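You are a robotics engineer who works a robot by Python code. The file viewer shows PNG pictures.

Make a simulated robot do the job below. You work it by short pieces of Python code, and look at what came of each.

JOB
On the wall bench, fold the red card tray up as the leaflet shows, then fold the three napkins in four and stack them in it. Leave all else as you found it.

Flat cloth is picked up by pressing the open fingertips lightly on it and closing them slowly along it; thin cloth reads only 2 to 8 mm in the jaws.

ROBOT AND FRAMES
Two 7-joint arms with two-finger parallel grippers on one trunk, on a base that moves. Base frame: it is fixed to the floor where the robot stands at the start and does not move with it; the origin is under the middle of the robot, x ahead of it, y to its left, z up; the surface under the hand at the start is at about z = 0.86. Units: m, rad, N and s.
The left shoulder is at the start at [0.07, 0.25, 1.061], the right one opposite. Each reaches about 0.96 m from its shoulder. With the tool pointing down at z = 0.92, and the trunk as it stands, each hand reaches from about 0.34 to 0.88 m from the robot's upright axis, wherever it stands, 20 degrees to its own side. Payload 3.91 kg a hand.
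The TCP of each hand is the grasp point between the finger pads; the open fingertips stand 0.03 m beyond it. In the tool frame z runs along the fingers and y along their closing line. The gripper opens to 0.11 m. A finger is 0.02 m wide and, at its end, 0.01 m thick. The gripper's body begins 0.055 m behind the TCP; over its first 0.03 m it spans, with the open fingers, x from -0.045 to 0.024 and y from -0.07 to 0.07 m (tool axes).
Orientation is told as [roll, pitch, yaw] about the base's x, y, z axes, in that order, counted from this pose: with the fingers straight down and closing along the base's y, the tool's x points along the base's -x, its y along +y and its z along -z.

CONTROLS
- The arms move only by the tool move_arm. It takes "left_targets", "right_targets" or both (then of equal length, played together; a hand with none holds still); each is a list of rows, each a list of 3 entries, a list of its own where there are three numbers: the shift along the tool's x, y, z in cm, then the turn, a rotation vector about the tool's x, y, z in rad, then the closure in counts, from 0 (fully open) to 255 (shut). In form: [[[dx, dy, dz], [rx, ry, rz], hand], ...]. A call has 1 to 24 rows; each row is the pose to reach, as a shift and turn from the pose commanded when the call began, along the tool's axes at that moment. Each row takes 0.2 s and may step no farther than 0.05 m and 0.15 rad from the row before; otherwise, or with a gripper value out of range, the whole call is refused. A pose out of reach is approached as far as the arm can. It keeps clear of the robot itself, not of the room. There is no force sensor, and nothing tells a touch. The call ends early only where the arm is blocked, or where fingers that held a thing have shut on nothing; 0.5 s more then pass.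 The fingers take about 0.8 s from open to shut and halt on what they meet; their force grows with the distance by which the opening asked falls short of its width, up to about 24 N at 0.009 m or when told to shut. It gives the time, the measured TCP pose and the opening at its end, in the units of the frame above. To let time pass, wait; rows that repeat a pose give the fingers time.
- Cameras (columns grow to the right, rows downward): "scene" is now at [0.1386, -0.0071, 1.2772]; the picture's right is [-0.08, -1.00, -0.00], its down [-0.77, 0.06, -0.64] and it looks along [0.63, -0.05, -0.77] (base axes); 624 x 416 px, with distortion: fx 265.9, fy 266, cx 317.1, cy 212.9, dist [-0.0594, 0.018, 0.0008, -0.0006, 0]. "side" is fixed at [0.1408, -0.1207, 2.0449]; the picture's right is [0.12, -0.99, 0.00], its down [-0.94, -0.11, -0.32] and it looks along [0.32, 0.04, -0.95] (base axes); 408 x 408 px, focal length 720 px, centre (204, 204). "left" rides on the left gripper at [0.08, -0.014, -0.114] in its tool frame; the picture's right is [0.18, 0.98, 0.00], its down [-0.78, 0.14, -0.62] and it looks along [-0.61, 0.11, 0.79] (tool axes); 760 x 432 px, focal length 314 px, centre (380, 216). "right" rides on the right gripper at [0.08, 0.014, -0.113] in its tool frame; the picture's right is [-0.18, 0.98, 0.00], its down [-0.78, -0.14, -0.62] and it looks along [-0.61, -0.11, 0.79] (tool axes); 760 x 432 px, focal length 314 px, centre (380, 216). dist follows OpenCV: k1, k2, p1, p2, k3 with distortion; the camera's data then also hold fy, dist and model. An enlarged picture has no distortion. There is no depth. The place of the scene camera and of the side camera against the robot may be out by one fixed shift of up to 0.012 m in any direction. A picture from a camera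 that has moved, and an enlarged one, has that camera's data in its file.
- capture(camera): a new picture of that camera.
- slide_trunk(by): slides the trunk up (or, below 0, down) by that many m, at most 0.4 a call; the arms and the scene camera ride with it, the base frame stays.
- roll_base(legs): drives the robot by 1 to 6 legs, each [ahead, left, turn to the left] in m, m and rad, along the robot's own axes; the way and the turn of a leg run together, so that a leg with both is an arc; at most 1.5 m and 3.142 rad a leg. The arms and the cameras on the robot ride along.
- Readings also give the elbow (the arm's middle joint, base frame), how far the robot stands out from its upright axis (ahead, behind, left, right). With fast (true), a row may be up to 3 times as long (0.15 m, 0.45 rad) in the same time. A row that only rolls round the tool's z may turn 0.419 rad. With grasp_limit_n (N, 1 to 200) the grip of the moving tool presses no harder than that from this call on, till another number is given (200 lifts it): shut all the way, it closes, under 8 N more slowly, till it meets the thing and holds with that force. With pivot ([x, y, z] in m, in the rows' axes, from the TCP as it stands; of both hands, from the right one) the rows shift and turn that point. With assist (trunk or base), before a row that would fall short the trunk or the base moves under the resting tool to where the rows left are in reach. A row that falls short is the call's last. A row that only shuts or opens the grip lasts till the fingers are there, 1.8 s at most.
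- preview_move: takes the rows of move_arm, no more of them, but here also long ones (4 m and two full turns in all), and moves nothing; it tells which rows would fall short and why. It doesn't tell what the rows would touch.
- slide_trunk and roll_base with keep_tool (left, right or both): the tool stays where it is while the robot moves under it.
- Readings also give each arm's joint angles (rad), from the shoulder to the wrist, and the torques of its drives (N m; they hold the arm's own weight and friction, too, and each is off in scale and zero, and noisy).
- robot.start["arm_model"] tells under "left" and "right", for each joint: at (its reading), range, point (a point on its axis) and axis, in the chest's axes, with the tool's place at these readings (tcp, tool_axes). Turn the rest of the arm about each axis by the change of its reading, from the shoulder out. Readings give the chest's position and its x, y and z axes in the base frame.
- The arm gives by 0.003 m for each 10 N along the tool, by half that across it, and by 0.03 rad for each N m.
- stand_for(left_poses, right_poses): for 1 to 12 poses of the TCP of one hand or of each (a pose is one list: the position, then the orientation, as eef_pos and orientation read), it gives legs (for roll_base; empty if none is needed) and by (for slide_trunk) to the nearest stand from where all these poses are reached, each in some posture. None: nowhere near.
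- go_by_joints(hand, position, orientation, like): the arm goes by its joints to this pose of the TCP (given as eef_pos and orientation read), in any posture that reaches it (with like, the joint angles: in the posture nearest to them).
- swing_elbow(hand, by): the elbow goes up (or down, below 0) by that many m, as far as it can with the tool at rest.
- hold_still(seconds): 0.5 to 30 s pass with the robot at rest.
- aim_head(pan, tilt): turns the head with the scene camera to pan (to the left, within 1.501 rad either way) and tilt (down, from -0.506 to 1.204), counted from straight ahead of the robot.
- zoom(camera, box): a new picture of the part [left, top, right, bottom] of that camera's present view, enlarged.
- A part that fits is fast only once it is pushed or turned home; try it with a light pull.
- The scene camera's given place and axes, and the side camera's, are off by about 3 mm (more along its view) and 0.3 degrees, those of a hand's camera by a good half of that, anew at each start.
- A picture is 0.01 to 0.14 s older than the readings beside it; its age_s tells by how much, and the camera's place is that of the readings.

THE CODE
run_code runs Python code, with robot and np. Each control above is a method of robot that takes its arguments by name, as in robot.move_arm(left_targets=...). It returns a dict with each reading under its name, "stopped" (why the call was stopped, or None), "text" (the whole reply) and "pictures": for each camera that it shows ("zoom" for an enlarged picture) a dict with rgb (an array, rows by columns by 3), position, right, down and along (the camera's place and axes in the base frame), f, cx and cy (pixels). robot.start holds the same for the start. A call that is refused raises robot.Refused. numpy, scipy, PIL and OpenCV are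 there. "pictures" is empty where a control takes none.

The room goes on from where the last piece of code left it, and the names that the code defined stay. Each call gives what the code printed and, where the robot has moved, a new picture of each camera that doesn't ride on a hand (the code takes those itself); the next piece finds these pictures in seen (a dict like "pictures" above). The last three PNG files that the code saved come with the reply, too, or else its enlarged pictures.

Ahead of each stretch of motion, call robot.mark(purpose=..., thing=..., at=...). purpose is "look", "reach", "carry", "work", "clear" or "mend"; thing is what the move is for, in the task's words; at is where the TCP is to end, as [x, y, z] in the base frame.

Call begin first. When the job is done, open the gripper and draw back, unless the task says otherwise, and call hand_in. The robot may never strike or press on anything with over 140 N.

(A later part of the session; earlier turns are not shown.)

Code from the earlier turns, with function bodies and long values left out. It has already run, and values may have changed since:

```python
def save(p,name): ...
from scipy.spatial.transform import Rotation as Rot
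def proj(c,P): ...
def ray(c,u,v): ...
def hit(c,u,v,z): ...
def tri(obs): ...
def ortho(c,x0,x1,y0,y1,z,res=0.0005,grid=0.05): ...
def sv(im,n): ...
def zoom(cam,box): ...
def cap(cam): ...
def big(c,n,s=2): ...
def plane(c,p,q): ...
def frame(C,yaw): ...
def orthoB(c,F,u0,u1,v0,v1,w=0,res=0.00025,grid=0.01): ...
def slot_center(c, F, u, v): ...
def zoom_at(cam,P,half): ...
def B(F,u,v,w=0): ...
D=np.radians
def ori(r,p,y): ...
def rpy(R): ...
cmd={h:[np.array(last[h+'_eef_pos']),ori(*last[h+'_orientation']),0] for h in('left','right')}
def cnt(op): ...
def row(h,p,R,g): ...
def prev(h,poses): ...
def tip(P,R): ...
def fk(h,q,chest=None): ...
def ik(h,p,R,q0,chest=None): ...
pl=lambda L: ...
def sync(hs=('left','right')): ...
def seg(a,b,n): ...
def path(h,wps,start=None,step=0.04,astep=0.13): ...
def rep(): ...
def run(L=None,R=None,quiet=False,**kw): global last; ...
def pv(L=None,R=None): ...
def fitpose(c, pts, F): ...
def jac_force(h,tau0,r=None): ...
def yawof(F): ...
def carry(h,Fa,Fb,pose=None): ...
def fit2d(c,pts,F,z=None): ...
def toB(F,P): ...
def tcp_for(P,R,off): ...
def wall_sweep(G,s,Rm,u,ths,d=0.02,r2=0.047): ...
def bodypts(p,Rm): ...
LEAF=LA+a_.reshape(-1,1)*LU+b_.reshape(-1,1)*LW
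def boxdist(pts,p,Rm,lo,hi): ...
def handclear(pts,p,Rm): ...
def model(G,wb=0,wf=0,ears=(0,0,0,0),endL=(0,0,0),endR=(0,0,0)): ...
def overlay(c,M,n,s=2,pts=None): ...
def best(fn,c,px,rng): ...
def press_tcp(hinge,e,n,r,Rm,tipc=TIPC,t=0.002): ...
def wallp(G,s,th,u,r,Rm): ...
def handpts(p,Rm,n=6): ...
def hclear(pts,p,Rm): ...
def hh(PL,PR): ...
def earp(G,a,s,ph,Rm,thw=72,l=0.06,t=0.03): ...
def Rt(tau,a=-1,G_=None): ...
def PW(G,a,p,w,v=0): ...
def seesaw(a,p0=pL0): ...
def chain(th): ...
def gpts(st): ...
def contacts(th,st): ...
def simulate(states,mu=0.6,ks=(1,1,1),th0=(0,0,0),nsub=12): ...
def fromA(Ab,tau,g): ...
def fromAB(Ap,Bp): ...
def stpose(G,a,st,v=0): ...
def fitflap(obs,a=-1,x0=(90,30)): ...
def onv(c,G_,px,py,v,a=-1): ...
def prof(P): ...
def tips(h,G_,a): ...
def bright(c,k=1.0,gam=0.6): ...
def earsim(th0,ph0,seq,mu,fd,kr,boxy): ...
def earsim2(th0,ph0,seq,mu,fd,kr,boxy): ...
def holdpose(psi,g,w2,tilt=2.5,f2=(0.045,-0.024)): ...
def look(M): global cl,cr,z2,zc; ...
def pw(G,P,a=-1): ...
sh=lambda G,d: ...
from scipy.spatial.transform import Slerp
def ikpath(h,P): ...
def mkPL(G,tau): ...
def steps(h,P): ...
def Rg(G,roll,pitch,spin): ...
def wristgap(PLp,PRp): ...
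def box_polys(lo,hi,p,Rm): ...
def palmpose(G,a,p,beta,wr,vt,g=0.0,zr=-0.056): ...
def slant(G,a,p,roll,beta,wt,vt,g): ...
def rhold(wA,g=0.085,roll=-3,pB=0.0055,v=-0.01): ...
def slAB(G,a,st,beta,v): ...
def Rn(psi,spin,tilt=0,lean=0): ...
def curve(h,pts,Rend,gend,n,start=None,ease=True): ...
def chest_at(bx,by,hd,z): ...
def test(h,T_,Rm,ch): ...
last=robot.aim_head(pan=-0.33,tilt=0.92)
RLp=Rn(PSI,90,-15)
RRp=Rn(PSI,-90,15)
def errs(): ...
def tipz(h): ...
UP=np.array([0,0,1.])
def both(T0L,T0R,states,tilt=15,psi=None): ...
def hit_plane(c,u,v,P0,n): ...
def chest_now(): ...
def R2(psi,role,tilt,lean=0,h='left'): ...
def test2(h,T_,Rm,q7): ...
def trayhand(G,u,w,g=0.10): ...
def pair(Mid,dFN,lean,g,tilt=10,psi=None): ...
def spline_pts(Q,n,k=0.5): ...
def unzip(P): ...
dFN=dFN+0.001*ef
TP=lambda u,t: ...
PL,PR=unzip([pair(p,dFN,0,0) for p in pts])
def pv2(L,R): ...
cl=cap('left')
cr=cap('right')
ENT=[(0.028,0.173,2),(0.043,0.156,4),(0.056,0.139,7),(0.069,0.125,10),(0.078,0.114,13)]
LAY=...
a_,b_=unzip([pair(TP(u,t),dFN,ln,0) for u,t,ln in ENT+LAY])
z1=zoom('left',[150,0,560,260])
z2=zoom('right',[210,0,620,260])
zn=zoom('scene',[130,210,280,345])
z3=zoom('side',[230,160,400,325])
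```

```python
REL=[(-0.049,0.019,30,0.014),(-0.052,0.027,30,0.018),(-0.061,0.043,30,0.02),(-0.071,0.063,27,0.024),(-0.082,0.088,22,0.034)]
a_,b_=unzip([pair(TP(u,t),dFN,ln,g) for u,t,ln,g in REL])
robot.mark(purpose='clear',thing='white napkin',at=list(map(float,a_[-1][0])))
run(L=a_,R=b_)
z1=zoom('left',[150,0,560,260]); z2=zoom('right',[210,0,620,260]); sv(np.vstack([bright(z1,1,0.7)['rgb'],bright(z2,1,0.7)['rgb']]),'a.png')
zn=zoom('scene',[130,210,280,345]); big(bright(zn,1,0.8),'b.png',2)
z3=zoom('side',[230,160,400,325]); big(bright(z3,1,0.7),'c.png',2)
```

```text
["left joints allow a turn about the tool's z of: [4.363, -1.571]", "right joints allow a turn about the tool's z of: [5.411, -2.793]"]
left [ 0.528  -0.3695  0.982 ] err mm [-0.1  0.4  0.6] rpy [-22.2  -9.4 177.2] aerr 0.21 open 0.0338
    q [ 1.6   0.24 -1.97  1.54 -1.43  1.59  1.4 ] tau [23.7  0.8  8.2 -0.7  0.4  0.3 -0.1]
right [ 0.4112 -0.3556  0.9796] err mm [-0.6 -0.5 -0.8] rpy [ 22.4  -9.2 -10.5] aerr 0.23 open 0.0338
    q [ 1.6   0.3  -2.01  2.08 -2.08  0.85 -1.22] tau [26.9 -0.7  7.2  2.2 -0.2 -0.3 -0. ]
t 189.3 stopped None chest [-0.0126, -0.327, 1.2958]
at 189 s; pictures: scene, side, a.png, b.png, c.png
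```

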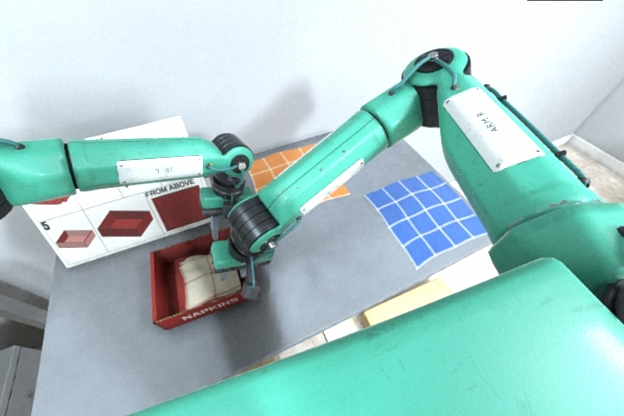

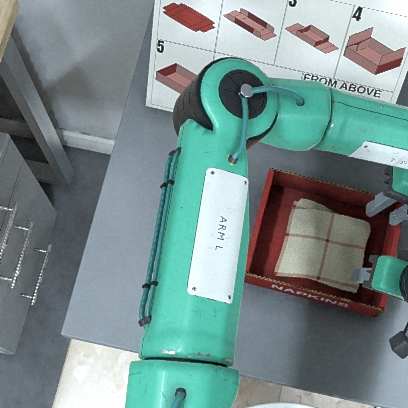

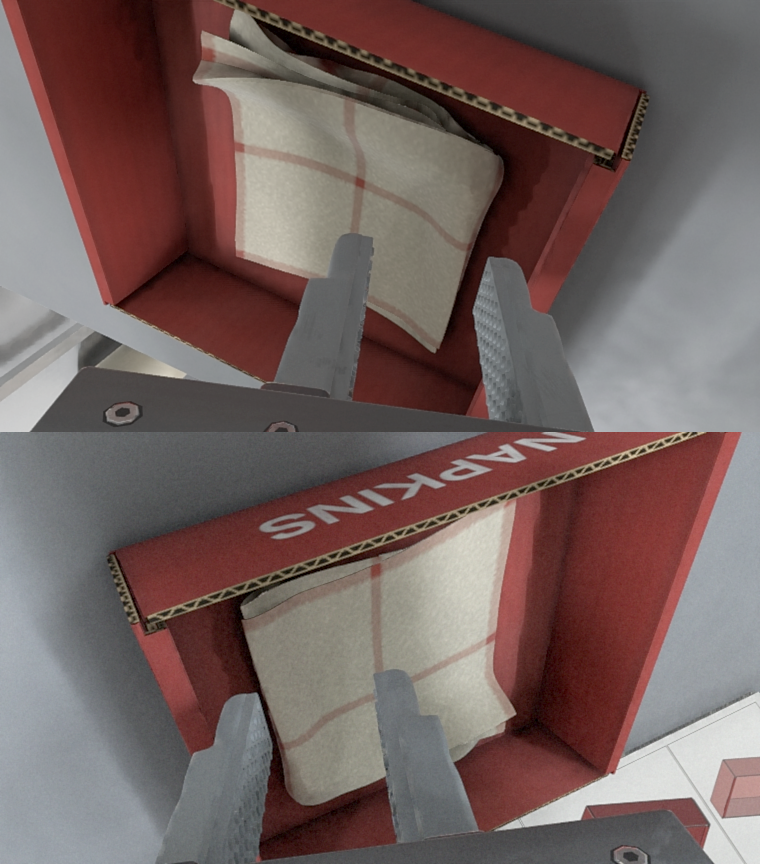

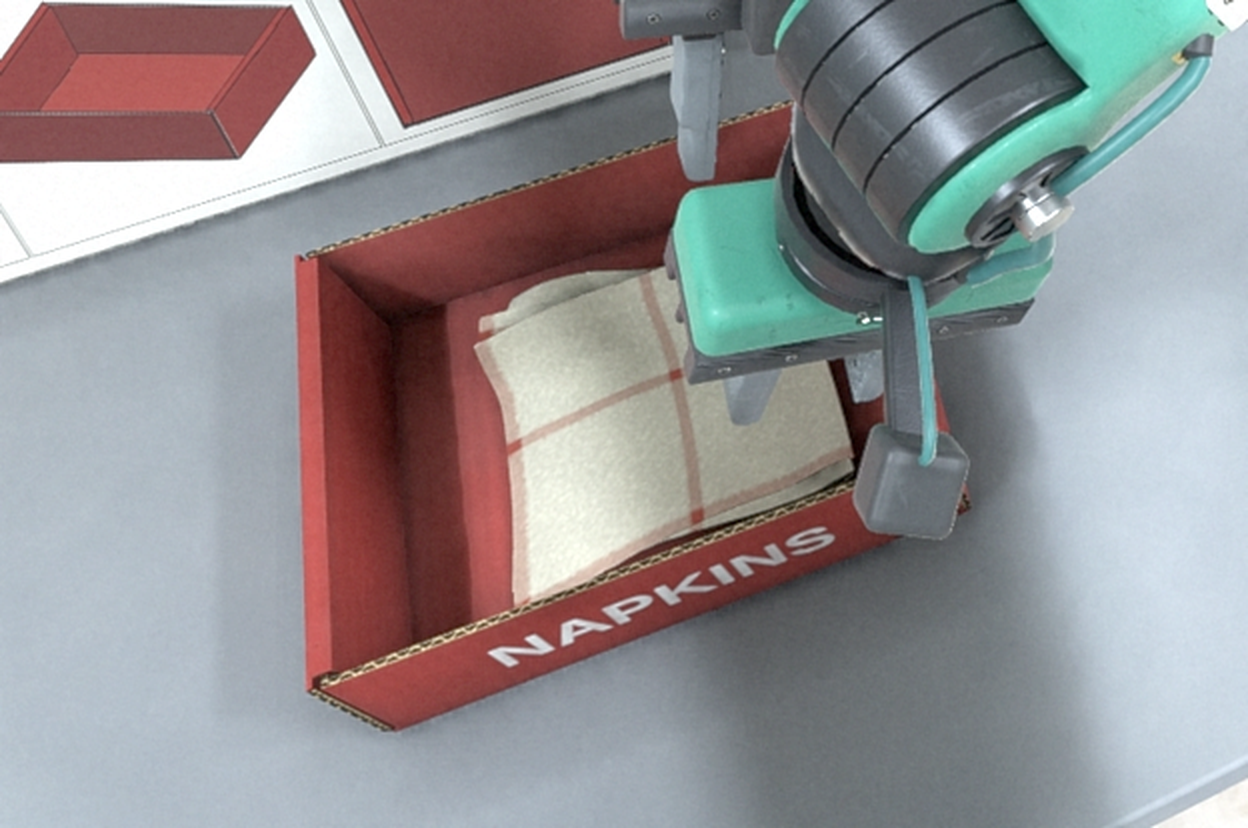

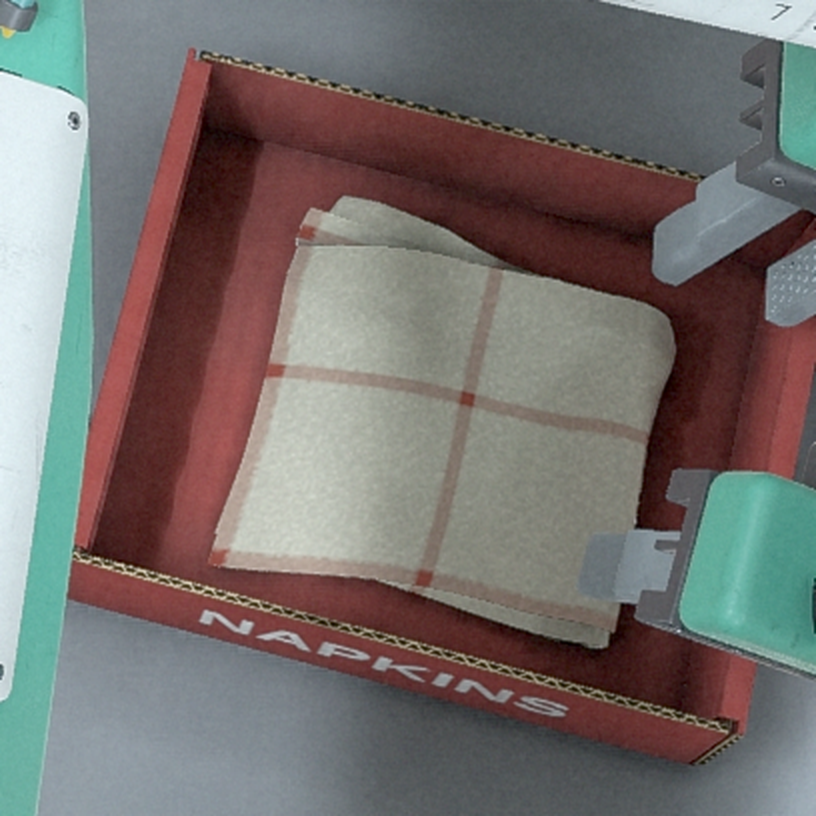

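```python
Gd=fit2d(z3,[(0.115,0.094,0.0635,190/2,49/2),(-0.115,-0.094,0.0635,746/2,729/2),(0.115,-0.094,0.0635,72/2,553/2),(-0.114,-0.094,-0.002,700/2,766/2)],frame([0.485,-0.275,0.862],D(-9)),z=0.862)
Gs=fit2d(zn,[(0.115,0.094,0.0635,296/2,258/2),(0.115,-0.094,0.0635,307/2,691/2),(0.114,-0.094,-0.002,392/2,730/2),(-0.114,-0.094,-0.002,970/2,510/2)],frame([0.485,-0.275,0.862],D(-9)),z=0.862)
Gtl=fit2d(z1,[(0.115,-0.094,0.0635,104,304),(-0.115,0.094,0.0635,627,161),(-0.114,0.094,-0.002,648,93)],frame([0.485,-0.275,0.864],D(-9)),z=0.864)
Gtr=fit2d(z2,[(-0.115,-0.094,0.0635,131,623-432),(0.115,0.094,0.0635,615,773-432),(-0.114,-0.094,-0.002,108,553-432)],frame([0.485,-0.275,0.865],D(-9)),z=0.865)
def tri2(obs):
    A=np.zeros((3,3)); b=np.zeros(3)
    for c,u,v in obs:
        o=np.array(c['position']); d_=hit(c,u,v,o[2]-1)-o; d_/=np.linalg.norm(d_); Mx=np.eye(3)-np.outer(d_,d_); A+=Mx; b+=Mx@o
    return np.linalg.solve(A,b)
def trayframe_tri(obs,Gs_):
    # triangulate in the tray's own frame, each camera by its own fit
    A=np.zeros((3,3)); b=np.zeros(3)
    for (c,u,v),G in zip(obs,Gs_):
        o=toB(G,np.array(c['position'])); d_=toB(G,hit(c,u,v,c['position'][2]-1))-o; d_/=np.linalg.norm(d_); Mx=np.eye(3)-np.outer(d_,d_); A+=Mx; b+=Mx@o
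    return np.linalg.solve(A,b).round(4)
print('crossing',trayframe_tri([(z1,360,183),(z3,467/2,399/2),(zn,676/2,375/2)],[Gtl,Gd,Gs]))
print('far-left peak',trayframe_tri([(z1,193,78),(z2,515,715-432),(zn,474/2,345/2)],[Gtl,Gtr,Gs]))
print('far mid',trayframe_tri([(z1,347,97),(z3,496/2,269/2),(zn,645/2,273/2)],[Gtl,Gd,Gs]))
print('near-left',trayframe_tri([(z1,239,256),(z3,216/2,560/2)],[Gtl,Gd]))
print('near-right',trayframe_tri([(z1,437,350),(z2,243,617-432),(z3,615/2,630/2)],[Gtl,Gtr,Gd]))
print('right mid',trayframe_tri([(z1,473,247),(z2,279,747-432),(z3,648/2,438/2)],[Gtl,Gtr,Gd]))
print('left mid',trayframe_tri([(z1,238,147),(z2,492,637-432),(z3,272/2,370/2)],[Gtl,Gtr,Gd]))
print('near mid',trayframe_tri([(z2,375,571-432),(z3,424/2,578/2),(zn,698/2,518/2)],[Gtr,Gd,Gs]))
```

```text
fit [ 0.4864 -0.2794  0.862 ] -8.0 res [ 1.  -1.9  2.1  0.8 -3.8  1.4  0.8 -0.7]
fit [ 0.489  -0.2808  0.862 ] -8.37 res [-1.6 -3.2 -0.7 -0.3  1.3  2.2  1.   0.3]
fit [ 0.4869 -0.2759  0.864 ] -8.79 res [ 0.1 -0.  -0.5  1.8  0.6 -2.2]
fit [ 0.4864 -0.2826  0.865 ] -8.46 res [ 0.9  3.   2.4  2.2 -1.7 -3.8]
crossing [-0.0098  0.0127  0.0013]
far-left peak [0.061  0.0447 0.0279]
far mid [-0.0079  0.0579  0.0179]
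near-left [ 0.0633 -0.0683  0.0046]
near-right [-0.0748 -0.0593  0.0127]
right mid [-0.0743  0.0124  0.0114]
left mid [0.0592 0.0049 0.0035]
near mid [-0.0083 -0.0539  0.0003]
at 189 s; pictures: none, as the robot has not moved
```

```python
TL=np.array([0.7075,-0.527,0.905]); TR=np.array([0.6765,-0.760,0.905])
PL=curve('left',[(0.57,-0.41,1.0),(0.65,-0.475,0.985),tip(TL,RLp)],RLp,cnt(0.07),17)
PR=curve('right',[(0.43,-0.47,1.0),(0.53,-0.67,0.99),tip(TR,RRp)],RRp,cnt(0.07),17)
print(steps('left',PL),steps('right',PR),hh(PL,PR),min(handclear(LEAF,p,Rm) for p,Rm,g in PL))
TLg=TL.copy(); TRg=TR.copy(); TLg[2]=TRg[2]=0.86
pv2(PL+[(tip(TLg,RLp),RLp,0)],PR+[(tip(TRg,RRp),RRp,0)])
print(ikpath('right',PR+[(tip(TRg,RRp),RRp,0)])[-1].round(2),ikpath('left',PL+[(tip(TLg,RLp),RLp,0)])[-1].round(2))
q=ikpath('left',PL)
def segdist(P,a,b):
    t=np.clip((P-a)@(b-a)/((b-a)@(b-a)),0,1); return np.linalg.norm(P-a-t[:,None]*(b-a),axis=1).min()
print([round(segdist(LEAF,fk('left',qq)[2][3],fk('left',qq)[2][5]),3) for qq in q[::4]])
PSI2=-8.5
CT=np.array([0.4866,-0.279,0.8655]); el2=np.array([-np.sin(D(PSI2)),np.cos(D(PSI2)),0])
for u,ln in((0.036,-15),(0.036,-22),(0.036,-26)):
    a,b=pair(CT+u*el2+0.025*UP,dFN,ln,0,psi=PSI2); print(ln,ik('right',b[0],b[1],np.array(last['right_joint angles'])))
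```

```text
(np.float64(0.019), 0.102) (np.float64(0.039), 0.092) [0.047 0.042 0.033 0.017 0.005 0.031 0.052 0.068 0.077 0.094 0.099 0.094
 0.086 0.061 0.057 0.071 0.083] 0.043655041940776525
18 every row is in reach
[ 1.36  0.41 -1.88  0.64 -1.08  1.16 -1.56] [ 1.28 -0.05 -1.68  0.58 -1.44  1.11 -0.9 ]
[np.float64(0.251), np.float64(0.25), np.float64(0.217), np.float64(0.166), np.float64(0.118)]
-15 (array([ 1.49119855, -0.35083433, -2.03348304,  1.41638853, -1.71619925,
        1.416146  , -1.39812423]), np.float64(1.8725329925005723e-05), np.float64(0.00015835627414506156))
-22 (array([ 1.29804086, -0.35143   , -1.877354  ,  1.31993604, -1.91031519,
        1.70697812, -1.48984382]), np.float64(5.2896758830882546e-05), np.float64(0.0003307394828978449))
-26 (array([ 1.10938923, -0.35143   , -1.70633794,  1.26170013, -2.16510939,
        1.92582763, -1.60153256]), np.float64(0.00018820947424172675), np.float64(0.0009380187234270424))
at 189 s; pictures: scene, side
```

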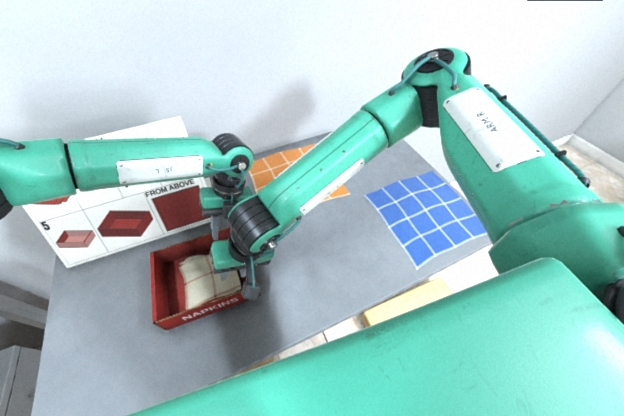

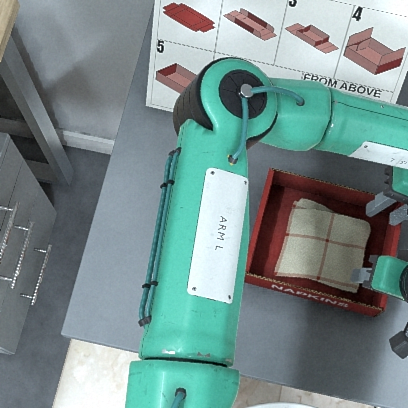

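```python
PR=curve('right',[(0.42,-0.48,1.0),(0.52,-0.69,0.99),tip(TR,RRp)],RRp,cnt(0.07),17)
PL=[tuple(cmd['left'])]*4+curve('left',[(0.565,-0.43,1.0),(0.64,-0.495,0.985),tip(TL,RLp)],RLp,cnt(0.07),14)
c_=hh(PL,PR); lf=min(handclear(LEAF,p,Rm) for p,Rm,g in PL); print(c_,lf,steps('left',PL),steps('right',PR))
if c_.min()>0.035 and lf>0.04:
    robot.mark(purpose='reach',thing='orange napkin',at=list(map(float,PL[-1][0])))
    run(L=PL,R=PR)
    cl=cap('left'); cr=cap('right')
    a_=ortho(cl,0.55,0.87,-0.65,-0.45,0.864,res=0.0004); b_=ortho(cr,0.52,0.84,-0.85,-0.65,0.866,res=0.0004)
    sv(np.hstack([a_,b_]),'a.png')
```

```text
[0.04  0.034 0.027 0.016 0.001 0.023 0.041 0.063 0.077 0.096 0.088 0.085
 0.083 0.058 0.05  0.063 0.075 0.083] 0.04365504194077655 (np.float64(0.024), 0.124) (np.float64(0.041), 0.092)
at 189 s; pictures: none, as the robot has not moved
```

```python
def curve2(h,pts,Rend,gend,n,r0=0.0,r1=1.0,start=None,k=0.25):
    P=curve(h,pts,Rend,gend,n,start=start); Ra=(start if start is not None else cmd[h])[1]
    s_=Slerp([0,1],Rot.from_matrix([Ra,Rend]))
    return [(p,s_(float(np.clip(((i+1)/n-r0)/(r1-r0),0,1))).as_matrix(),g) for i,(p,_,g) in enumerate(P)]
PR=curve2('right',[(0.41,-0.49,1.0),(0.51,-0.70,0.99),tip(TR,RRp)],RRp,cnt(0.07),18,r0=0.25)
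PL=[tuple(cmd['left'])]*4+curve('left',[(0.565,-0.43,1.0),(0.64,-0.495,0.985),tip(TL,RLp)],RLp,cnt(0.07),14)
c_=hh(PL,PR); lf=[round(handclear(LEAF,p,Rm),3) for p,Rm,g in PL]; print(c_,lf,steps('left',PL),steps('right',PR))
if c_.min()>0.035 and min(lf)>0.04:
    robot.mark(purpose='reach',thing='orange napkin',at=list(map(float,PL[-1][0])))
    run(L=PL,R=PR)
    cl=cap('left'); cr=cap('right')
    a_=ortho(cl,0.55,0.87,-0.65,-0.45,0.864,res=0.0004); b_=ortho(cr,0.52,0.84,-0.85,-0.65,0.866,res=0.0004)
    sv(np.hstack([a_,b_]),'a.png')
```

```text
[0.048 0.049 0.05  0.049 0.036 0.021 0.048 0.073 0.09  0.097 0.109 0.115
 0.105 0.101 0.071 0.059 0.071 0.083] [np.float64(0.104), np.float64(0.104), np.float64(0.104), np.float64(0.104), np.float64(0.106), np.float64(0.113), np.float64(0.124), np.float64(0.138), np.float64(0.129), np.float64(0.12), np.float64(0.113), np.float64(0.102), np.float64(0.083), np.float64(0.069), np.float64(0.066), np.float64(0.063), np.float64(0.055), np.float64(0.044)] (np.float64(0.024), 0.124) (np.float64(0.04), 0.116)
at 189 s; pictures: none, as the robot has not moved
```

```python
PR=curve2('right',[(0.40,-0.49,1.0),(0.50,-0.70,0.99),tip(TR,RRp)],RRp,cnt(0.07),19,r0=0.32)
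PL=[tuple(cmd['left'])]*6+curve('left',[(0.565,-0.43,1.0),(0.64,-0.495,0.985),tip(TL,RLp)],RLp,cnt(0.07),13)
c_=hh(PL,PR); lf=[round(handclear(LEAF,p,Rm),3) for p,Rm,g in PL]; print(c_,min(lf),steps('left',PL),steps('right',PR))
if c_.min()>0.035 and min(lf)>0.04:
    robot.mark(purpose='reach',thing='orange napkin',at=list(map(float,PL[-1][0])))
    run(L=PL,R=PR)
    cl=cap('left'); cr=cap('right')
    a_=ortho(cl,0.55,0.87,-0.65,-0.45,0.864,res=0.0004); b_=ortho(cr,0.52,0.84,-0.85,-0.65,0.866,res=0.0004)
    sv(np.hstack([a_,b_]),'a.png')
```

```text
[0.05  0.053 0.055 0.057 0.052 0.05  0.045 0.071 0.095 0.109 0.113 0.122
 0.121 0.11  0.101 0.072 0.059 0.071 0.083] 0.044 (np.float64(0.026), 0.133) (np.float64(0.039), 0.122)
["left joints allow a turn about the tool's z of: [2.094, -3.84]", "right joints allow a turn about the tool's z of: [4.538, -1.396]"]
left [ 0.7089 -0.5193  0.9346] err mm [ 0.5 -0.   0.6] rpy [ 0.1 15.  83.5] aerr 0.12 open 0.0697
    q [ 1.35  0.02 -1.67  0.73 -1.45  1.15 -0.8 ] tau [28.5  0.2  6.2 -0.6  0.4 -0.4 -0.2]
right [ 0.6748 -0.7687  0.9339] err mm [-0.8 -1.  -0.1] rpy [  0.   15.1 -96.5] aerr 0.13 open 0.0697
    q [ 1.5   0.47 -2.04  0.79 -0.97  1.13 -1.5 ] tau [37.8  0.3  5.2 -2.4  0.2  0.   0.1]
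t 194.4 stopped None chest [-0.0122, -0.3281, 1.2953]
at 194 s; pictures: scene, side, a.png
```

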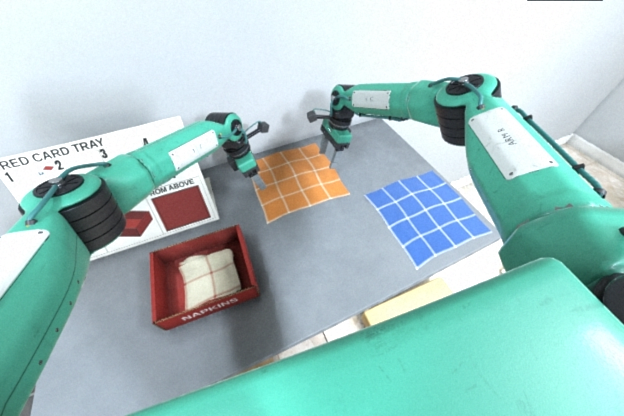

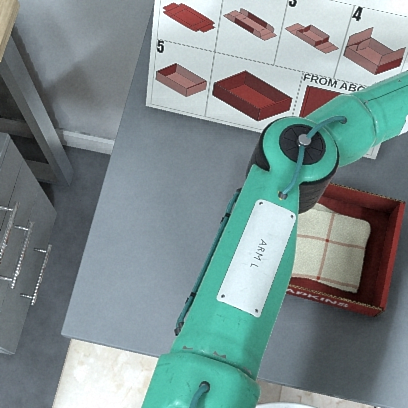

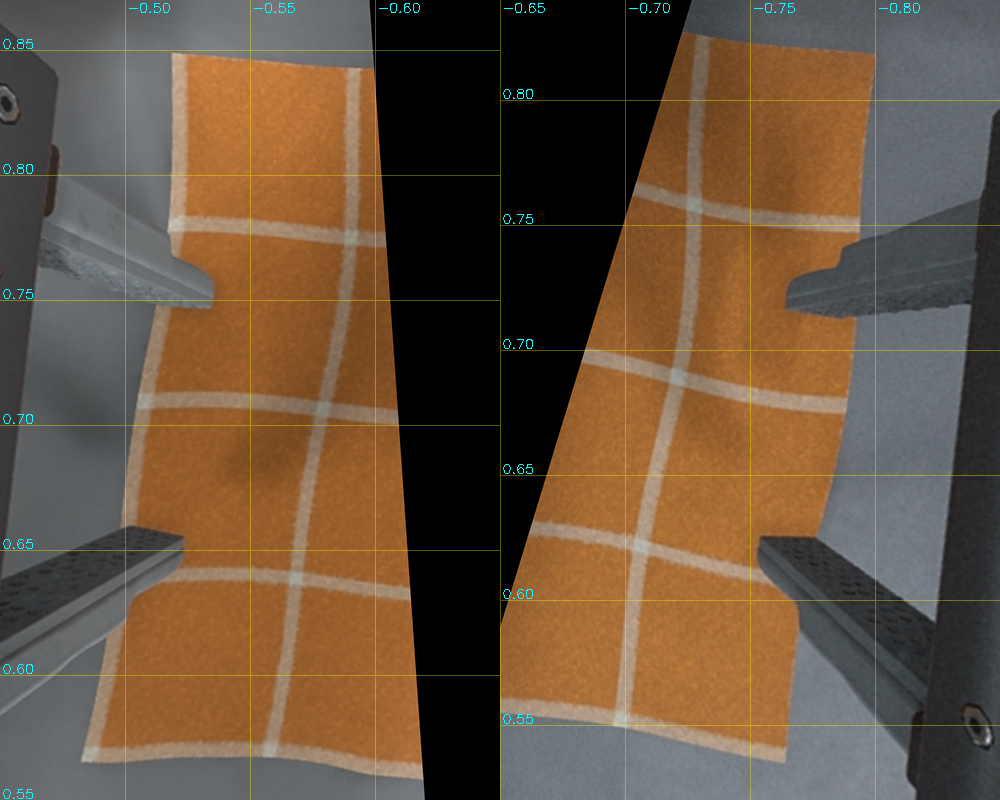

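```python
TL=np.array([0.707,-0.528,0.875]); TR=np.array([0.6775,-0.762,0.876])
run(L=path('left',[(tip(TL,RLp),RLp,None)],step=0.016),R=path('right',[(tip(TR,RRp),RRp,None)],step=0.016),quiet=True)
print(errs(),tipz('left'),tipz('right'),last['left_joint torques'],last['right_joint torques'])
TL[2]=0.865; TR[2]=0.867
run(L=path('left',[(tip(TL,RLp),RLp,None)],step=0.006),R=path('right',[(tip(TR,RRp),RRp,None)],step=0.006),quiet=True)
print(errs(),tipz('left'),tipz('right'),last['left_joint torques'],last['right_joint torques'])
```

```text
{'left': [0.1, -0.1, 0.3], 'right': [0.1, -0.2, -0.8]} [0.8728, 0.8727] [0.8725, 0.8727] [27.37, -0.29, 5.52, 0.33, 0.45, -0.28, -0.13] [38.42, 1.44, 4.66, -2.24, 0.23, -0.05, 0.04]
{'left': [0.4, -0.1, 3.2], 'right': [-0.4, -0.6, 2.8]} [0.8655, 0.8657] [0.8673, 0.8671] [24.85, 0.73, 3.72, -0.87, 0.2, -0.14, -0.15] [32.37, 1.25, 4.25, -2.28, -0.22, 0.03, 0.05]
at 196 s; pictures: scene, side
```

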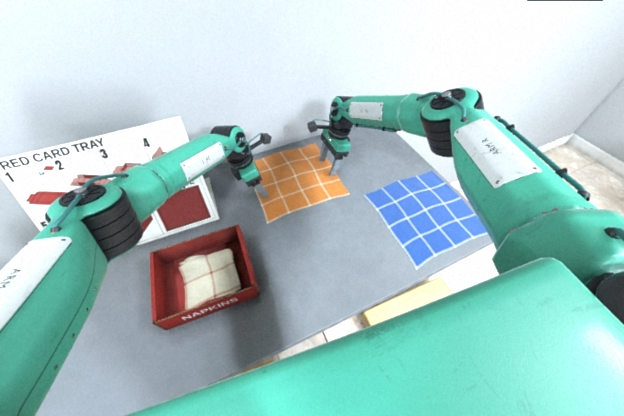

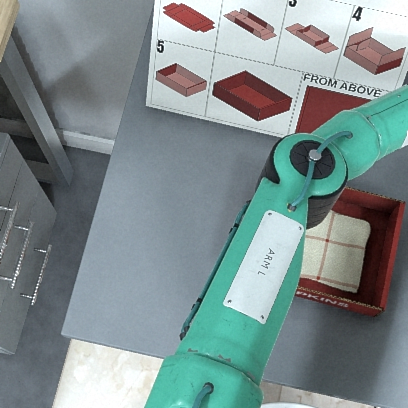

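```python
TR[2]=0.8675
gs=np.linspace(0.07,0,10)[1:]
PL=[(tip(TL,RLp),RLp,cnt(g)) for g in gs]; PR=[(tip(TR,RRp),RRp,cnt(g)) for g in gs]
robot.mark(purpose='work',thing='orange napkin (pinch its middle line)',at=list(map(float,PL[-1][0])))
run(L=PL,R=PR)
z1=zoom('left',[230,60,530,260]); z2=zoom('right',[230,60,530,260]); sv(np.vstack([z1['rgb'],z2['rgb']]),'a.png')
zc=zoom('scene',[225,125,375,235]); big(zc,'b.png',2)
```

```text
["left joints allow a turn about the tool's z of: [2.094, -3.84]", "right joints allow a turn about the tool's z of: [4.712, -1.396]"]
left [ 0.708  -0.5203  0.8972] err mm [ 0.1 -0.   3.2] rpy [-0.2 15.2 83.4] aerr 0.29 open 0.0028
    q [ 1.3  -0.02 -1.67  0.64 -1.46  1.11 -0.86] tau [25.   1.8  3.  -0.2  0.2 -0.2 -0. ]
right [ 0.6764 -0.7705  0.8988] err mm [-0.2 -0.8  2.3] rpy [  0.   15.4 -96.4] aerr 0.43 open 0.0025
    q [ 1.43  0.42 -2.05  0.69 -0.92  1.12 -1.58] tau [32.9  1.9  3.9 -1.8  0.  -0.1  0. ]
t 199.7 stopped None chest [-0.0133, -0.3276, 1.2953]
at 200 s; pictures: scene, side, a.png, b.png
```

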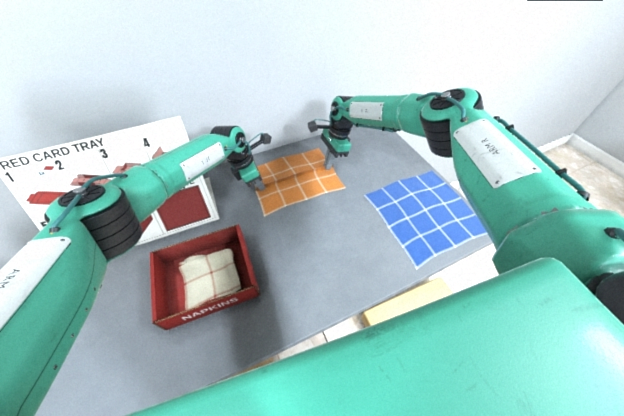

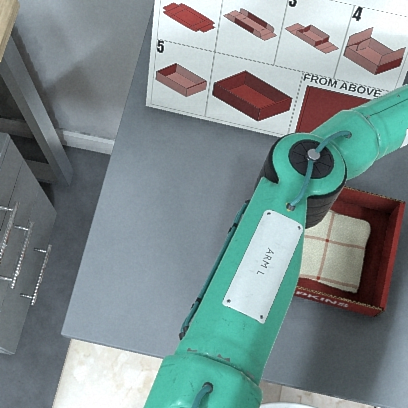

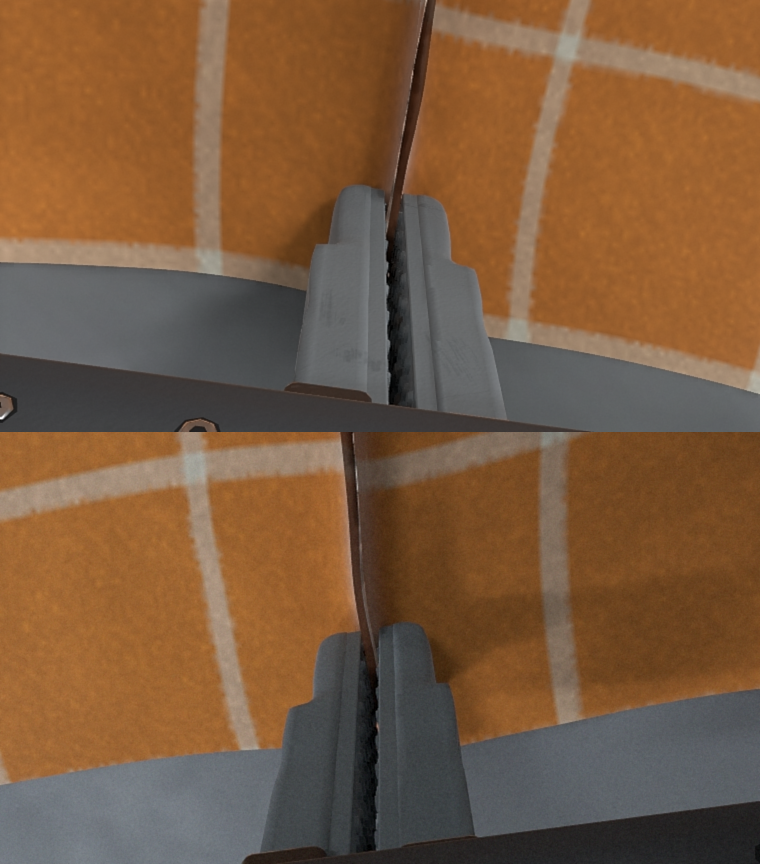

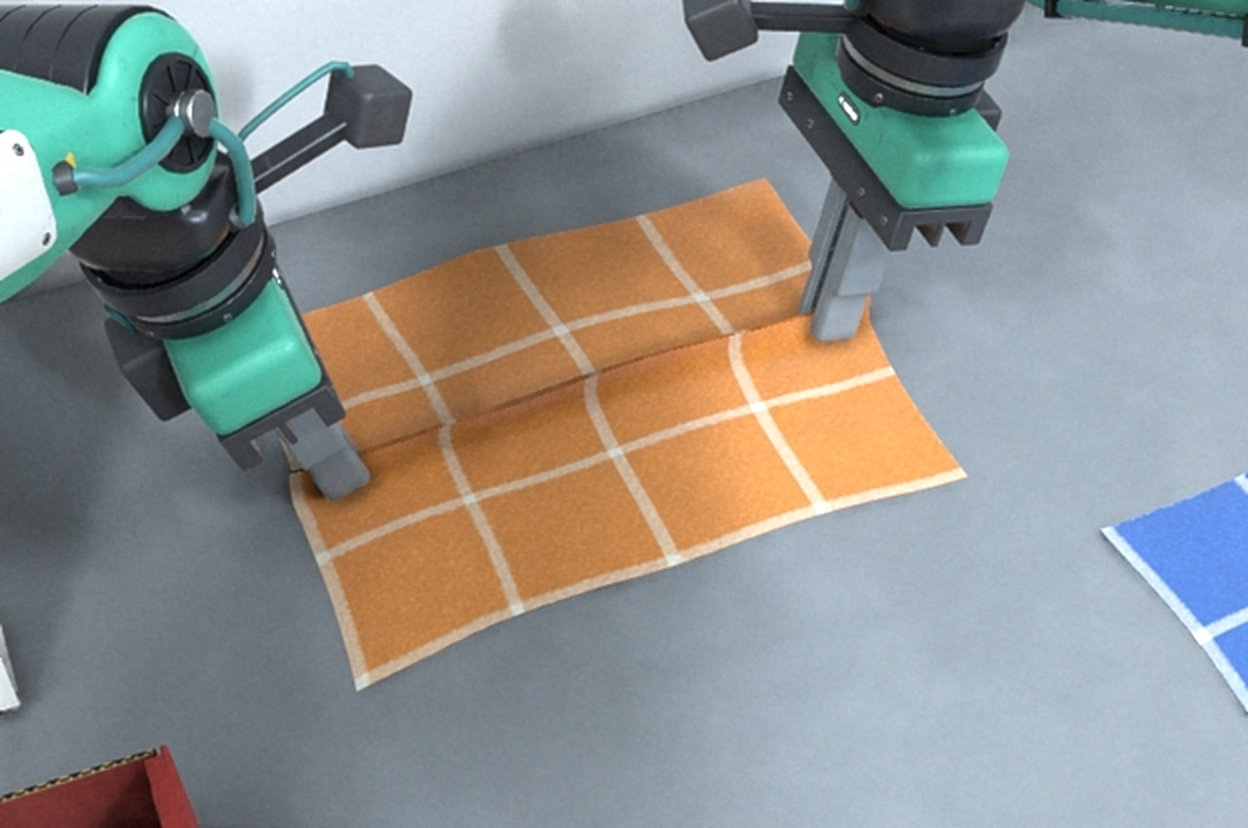

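```python
zc=zoom('scene',[250,172,290,200]); big(bright(zc,1,0.8),'a.png',2)
z1=zoom('left',[335,0,462,170]); z2=zoom('right',[300,0,427,170]); big(bright(z1,1,0.7),'b.png',2); big(bright(z2,1,0.7),'c.png',2)
```

```text
at 200 s; pictures: a.png, b.png, c.png
```

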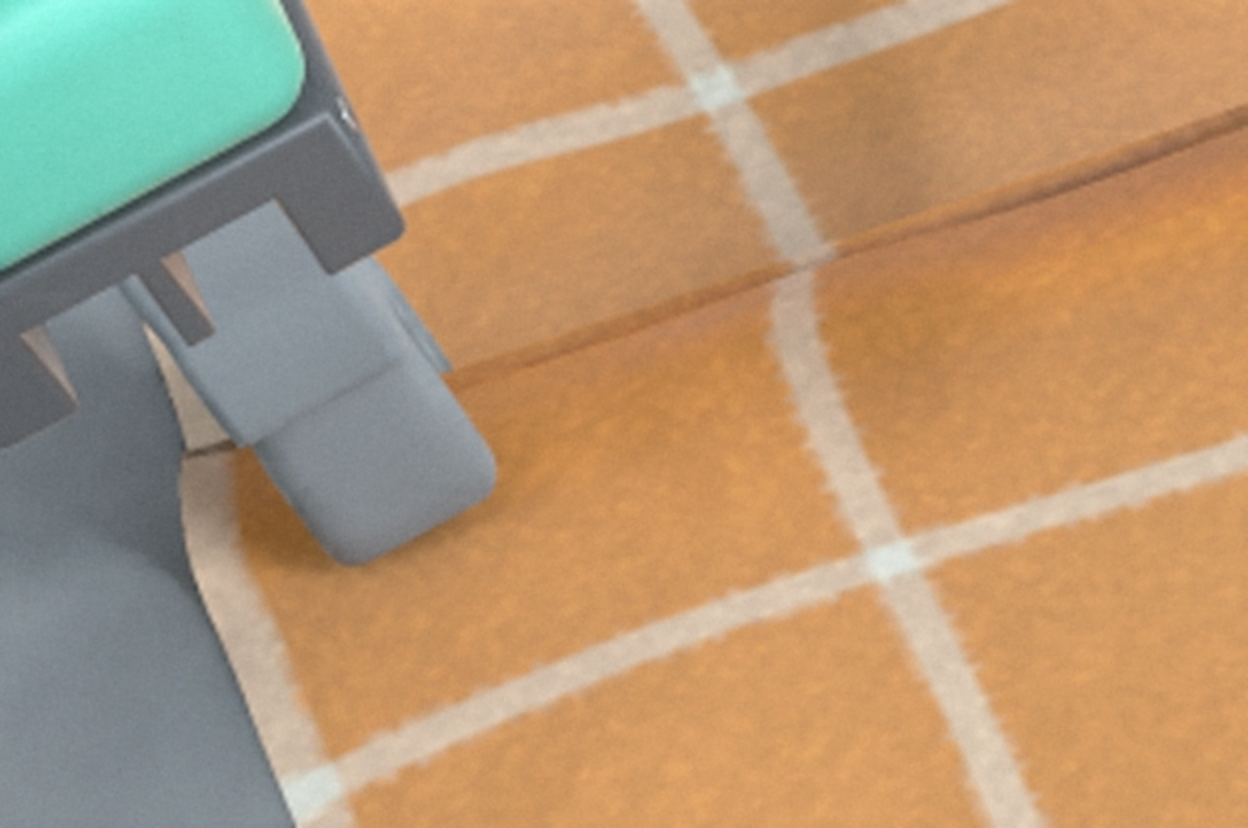

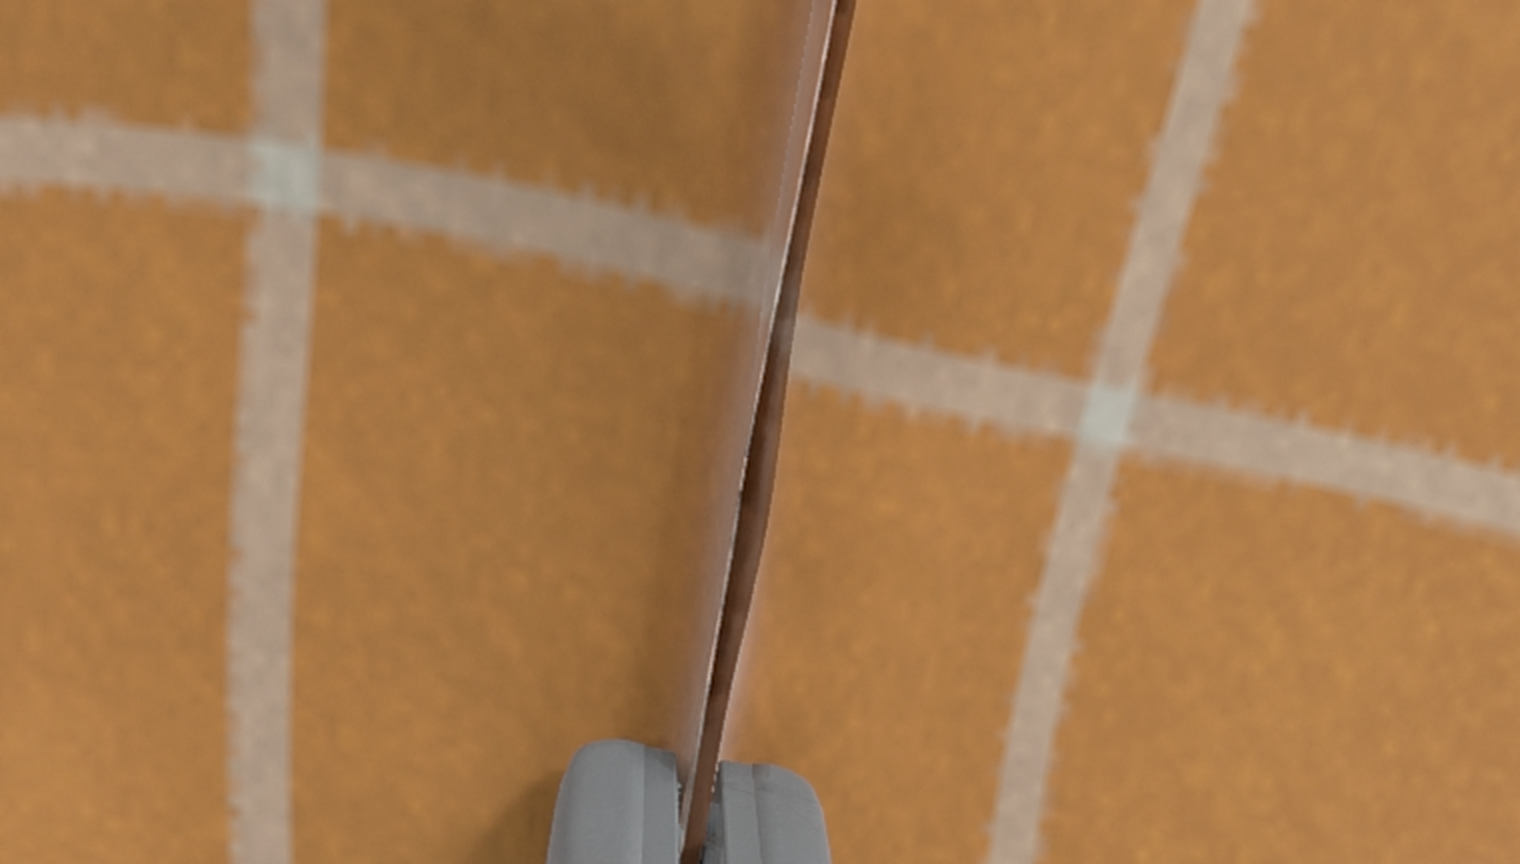

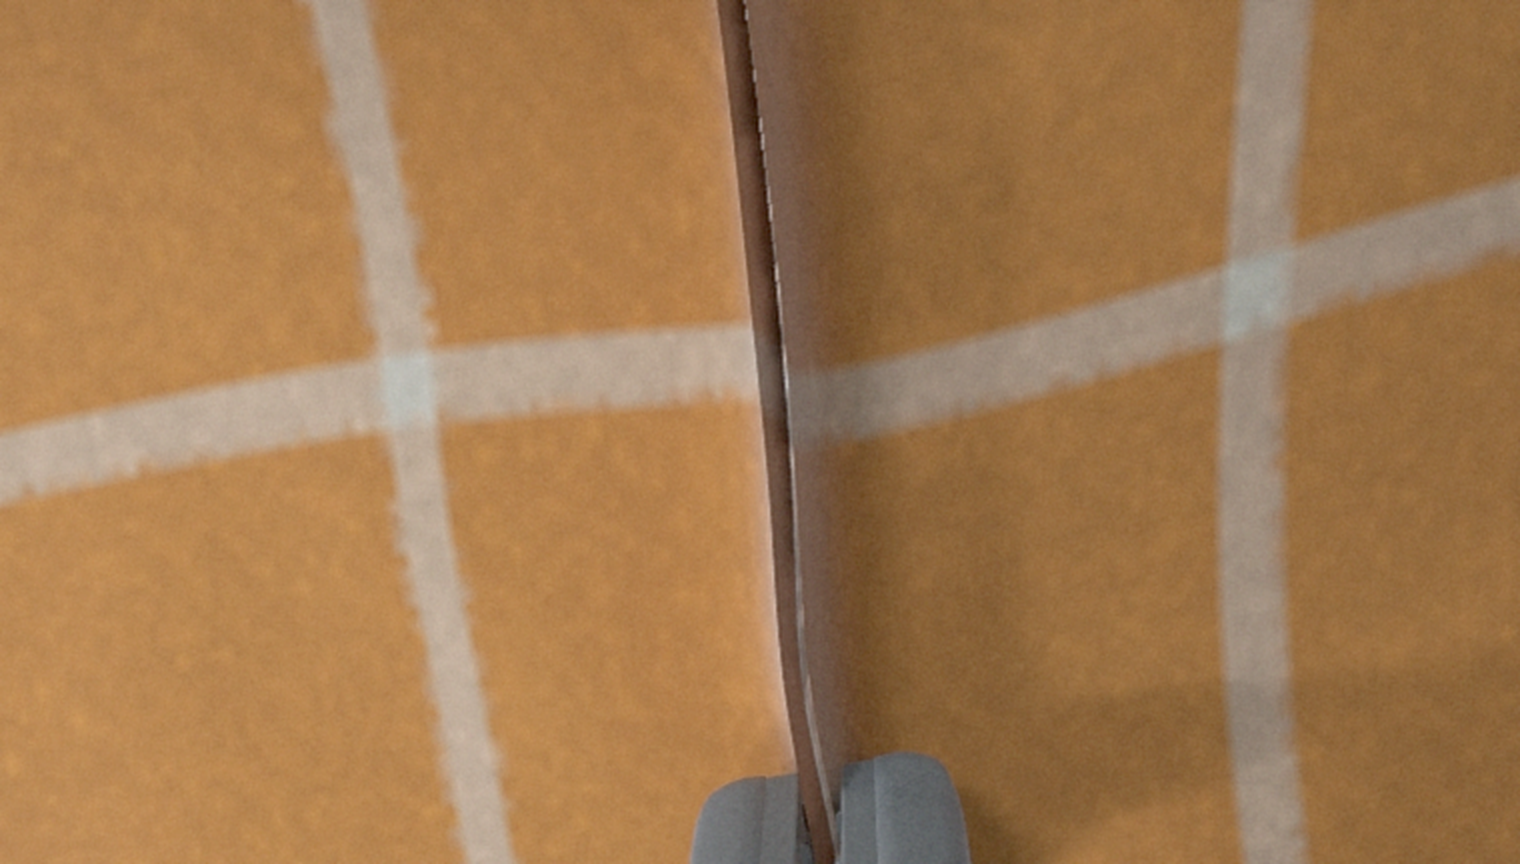

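```python
robot.mark(purpose='mend',thing='orange napkin (smooth out the double pleat, pinch narrower)',at=list(map(float,tip(TL,RLp))))
gs=np.linspace(0,0.071,7)[1:]
run(L=[(tip(TL,RLp),RLp,cnt(g)) for g in gs],R=[(tip(TR,RRp),RRp,cnt(g)) for g in gs],quiet=True)
sq=[(0.009,0.071),(0.010,0.071),(0.010,0.055),(0.009,0.039),(0.007,0.039)]
run(L=[(tip(TL+dz*UP,RLp),RLp,cnt(g)) for dz,g in sq],R=[(tip(TR+dz*UP,RRp),RRp,cnt(g)) for dz,g in sq],quiet=True)
print(errs(),last['left_opening'],last['right_opening'])
z1=zoom('left',[230,0,530,230]); z2=zoom('right',[230,0,530,230]); sv(np.vstack([z1['rgb'],z2['rgb']]),'a.png')
zc=zoom('scene',[225,125,375,235]); big(zc,'b.png',2)
```

```text
{'left': [-0.1, -0.3, 0.5], 'right': [-0.4, -0.5, 0.2]} 0.0391 0.0391
at 204 s; pictures: scene, side, a.png, b.png
```

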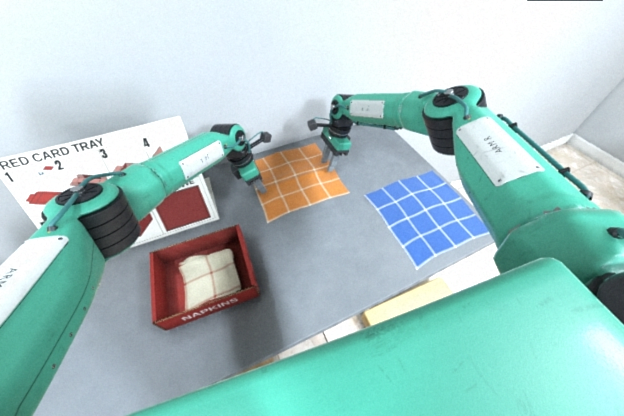

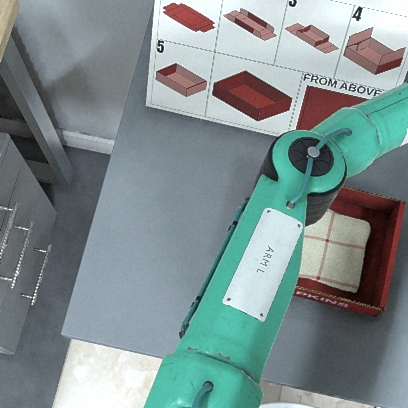

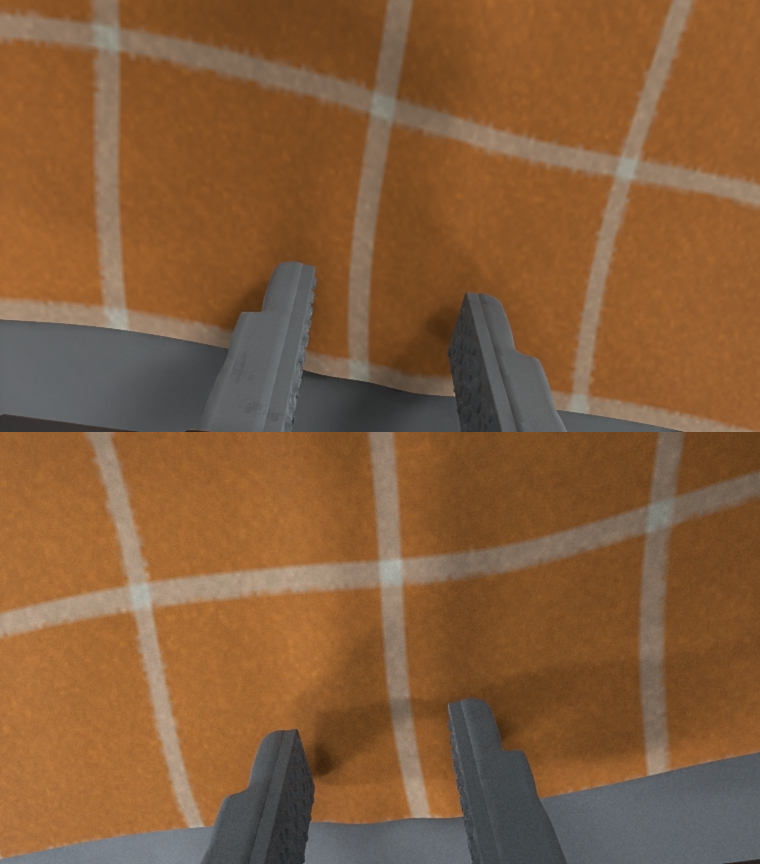

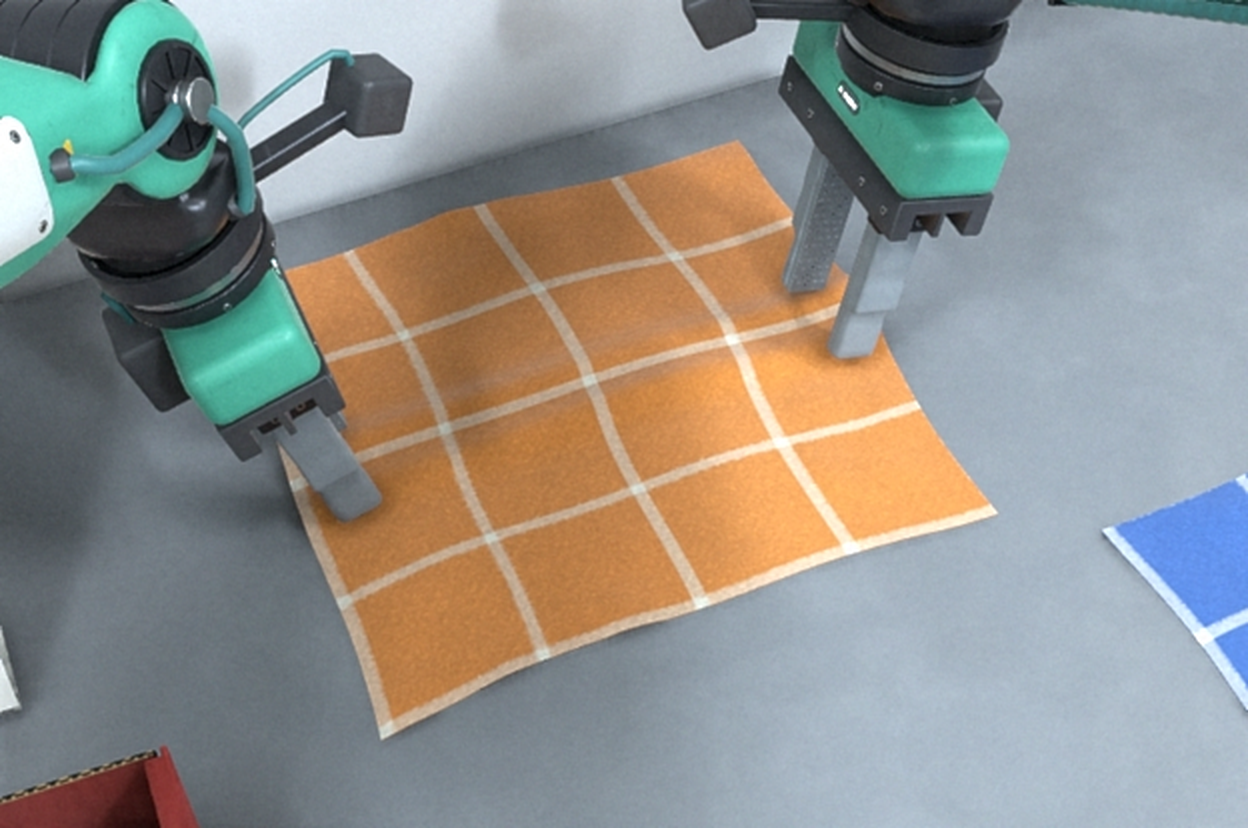

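```python
gs=np.r_[0.039,0.039,np.linspace(0.039,0,7)[1:]]
PL=[(tip(TL,RLp),RLp,cnt(g)) for g in gs]; PR=[(tip(TR,RRp),RRp,cnt(g)) for g in gs]
robot.mark(purpose='work',thing='orange napkin (pinch its middle line)',at=list(map(float,PL[-1][0])))
run(L=PL,R=PR)
z1=zoom('left',[280,0,500,200]); z2=zoom('right',[260,0,480,200]); sv(np.vstack([z1['rgb'],z2['rgb']]),'a.png')
zc=zoom('scene',[240,135,360,225]); big(zc,'b.png',2)
```

```text
["left joints allow a turn about the tool's z of: [2.094, -3.84]", "right joints allow a turn about the tool's z of: [4.712, -1.396]"]
left [ 0.7079 -0.5205  0.8973] err mm [ 0.  -0.2  3.3] rpy [ 0.1 14.8 83.8] aerr 0.38 open 0.0023
    q [ 1.3  -0.03 -1.67  0.63 -1.46  1.12 -0.86] tau [24.3  0.2  4.7  0.4  0.2 -0.4 -0.1]
right [ 0.6767 -0.7703  0.8989] err mm [ 0.1 -0.6  2.4] rpy [  0.   15.3 -96.4] aerr 0.32 open 0.0085
    q [ 1.43  0.42 -2.05  0.69 -0.93  1.12 -1.57] tau [33.8  1.4  3.6 -2.4 -0.1 -0.   0. ]
t 212.0 stopped None chest [-0.0132, -0.3276, 1.2952]
at 212 s; pictures: scene, side, a.png, b.png
```

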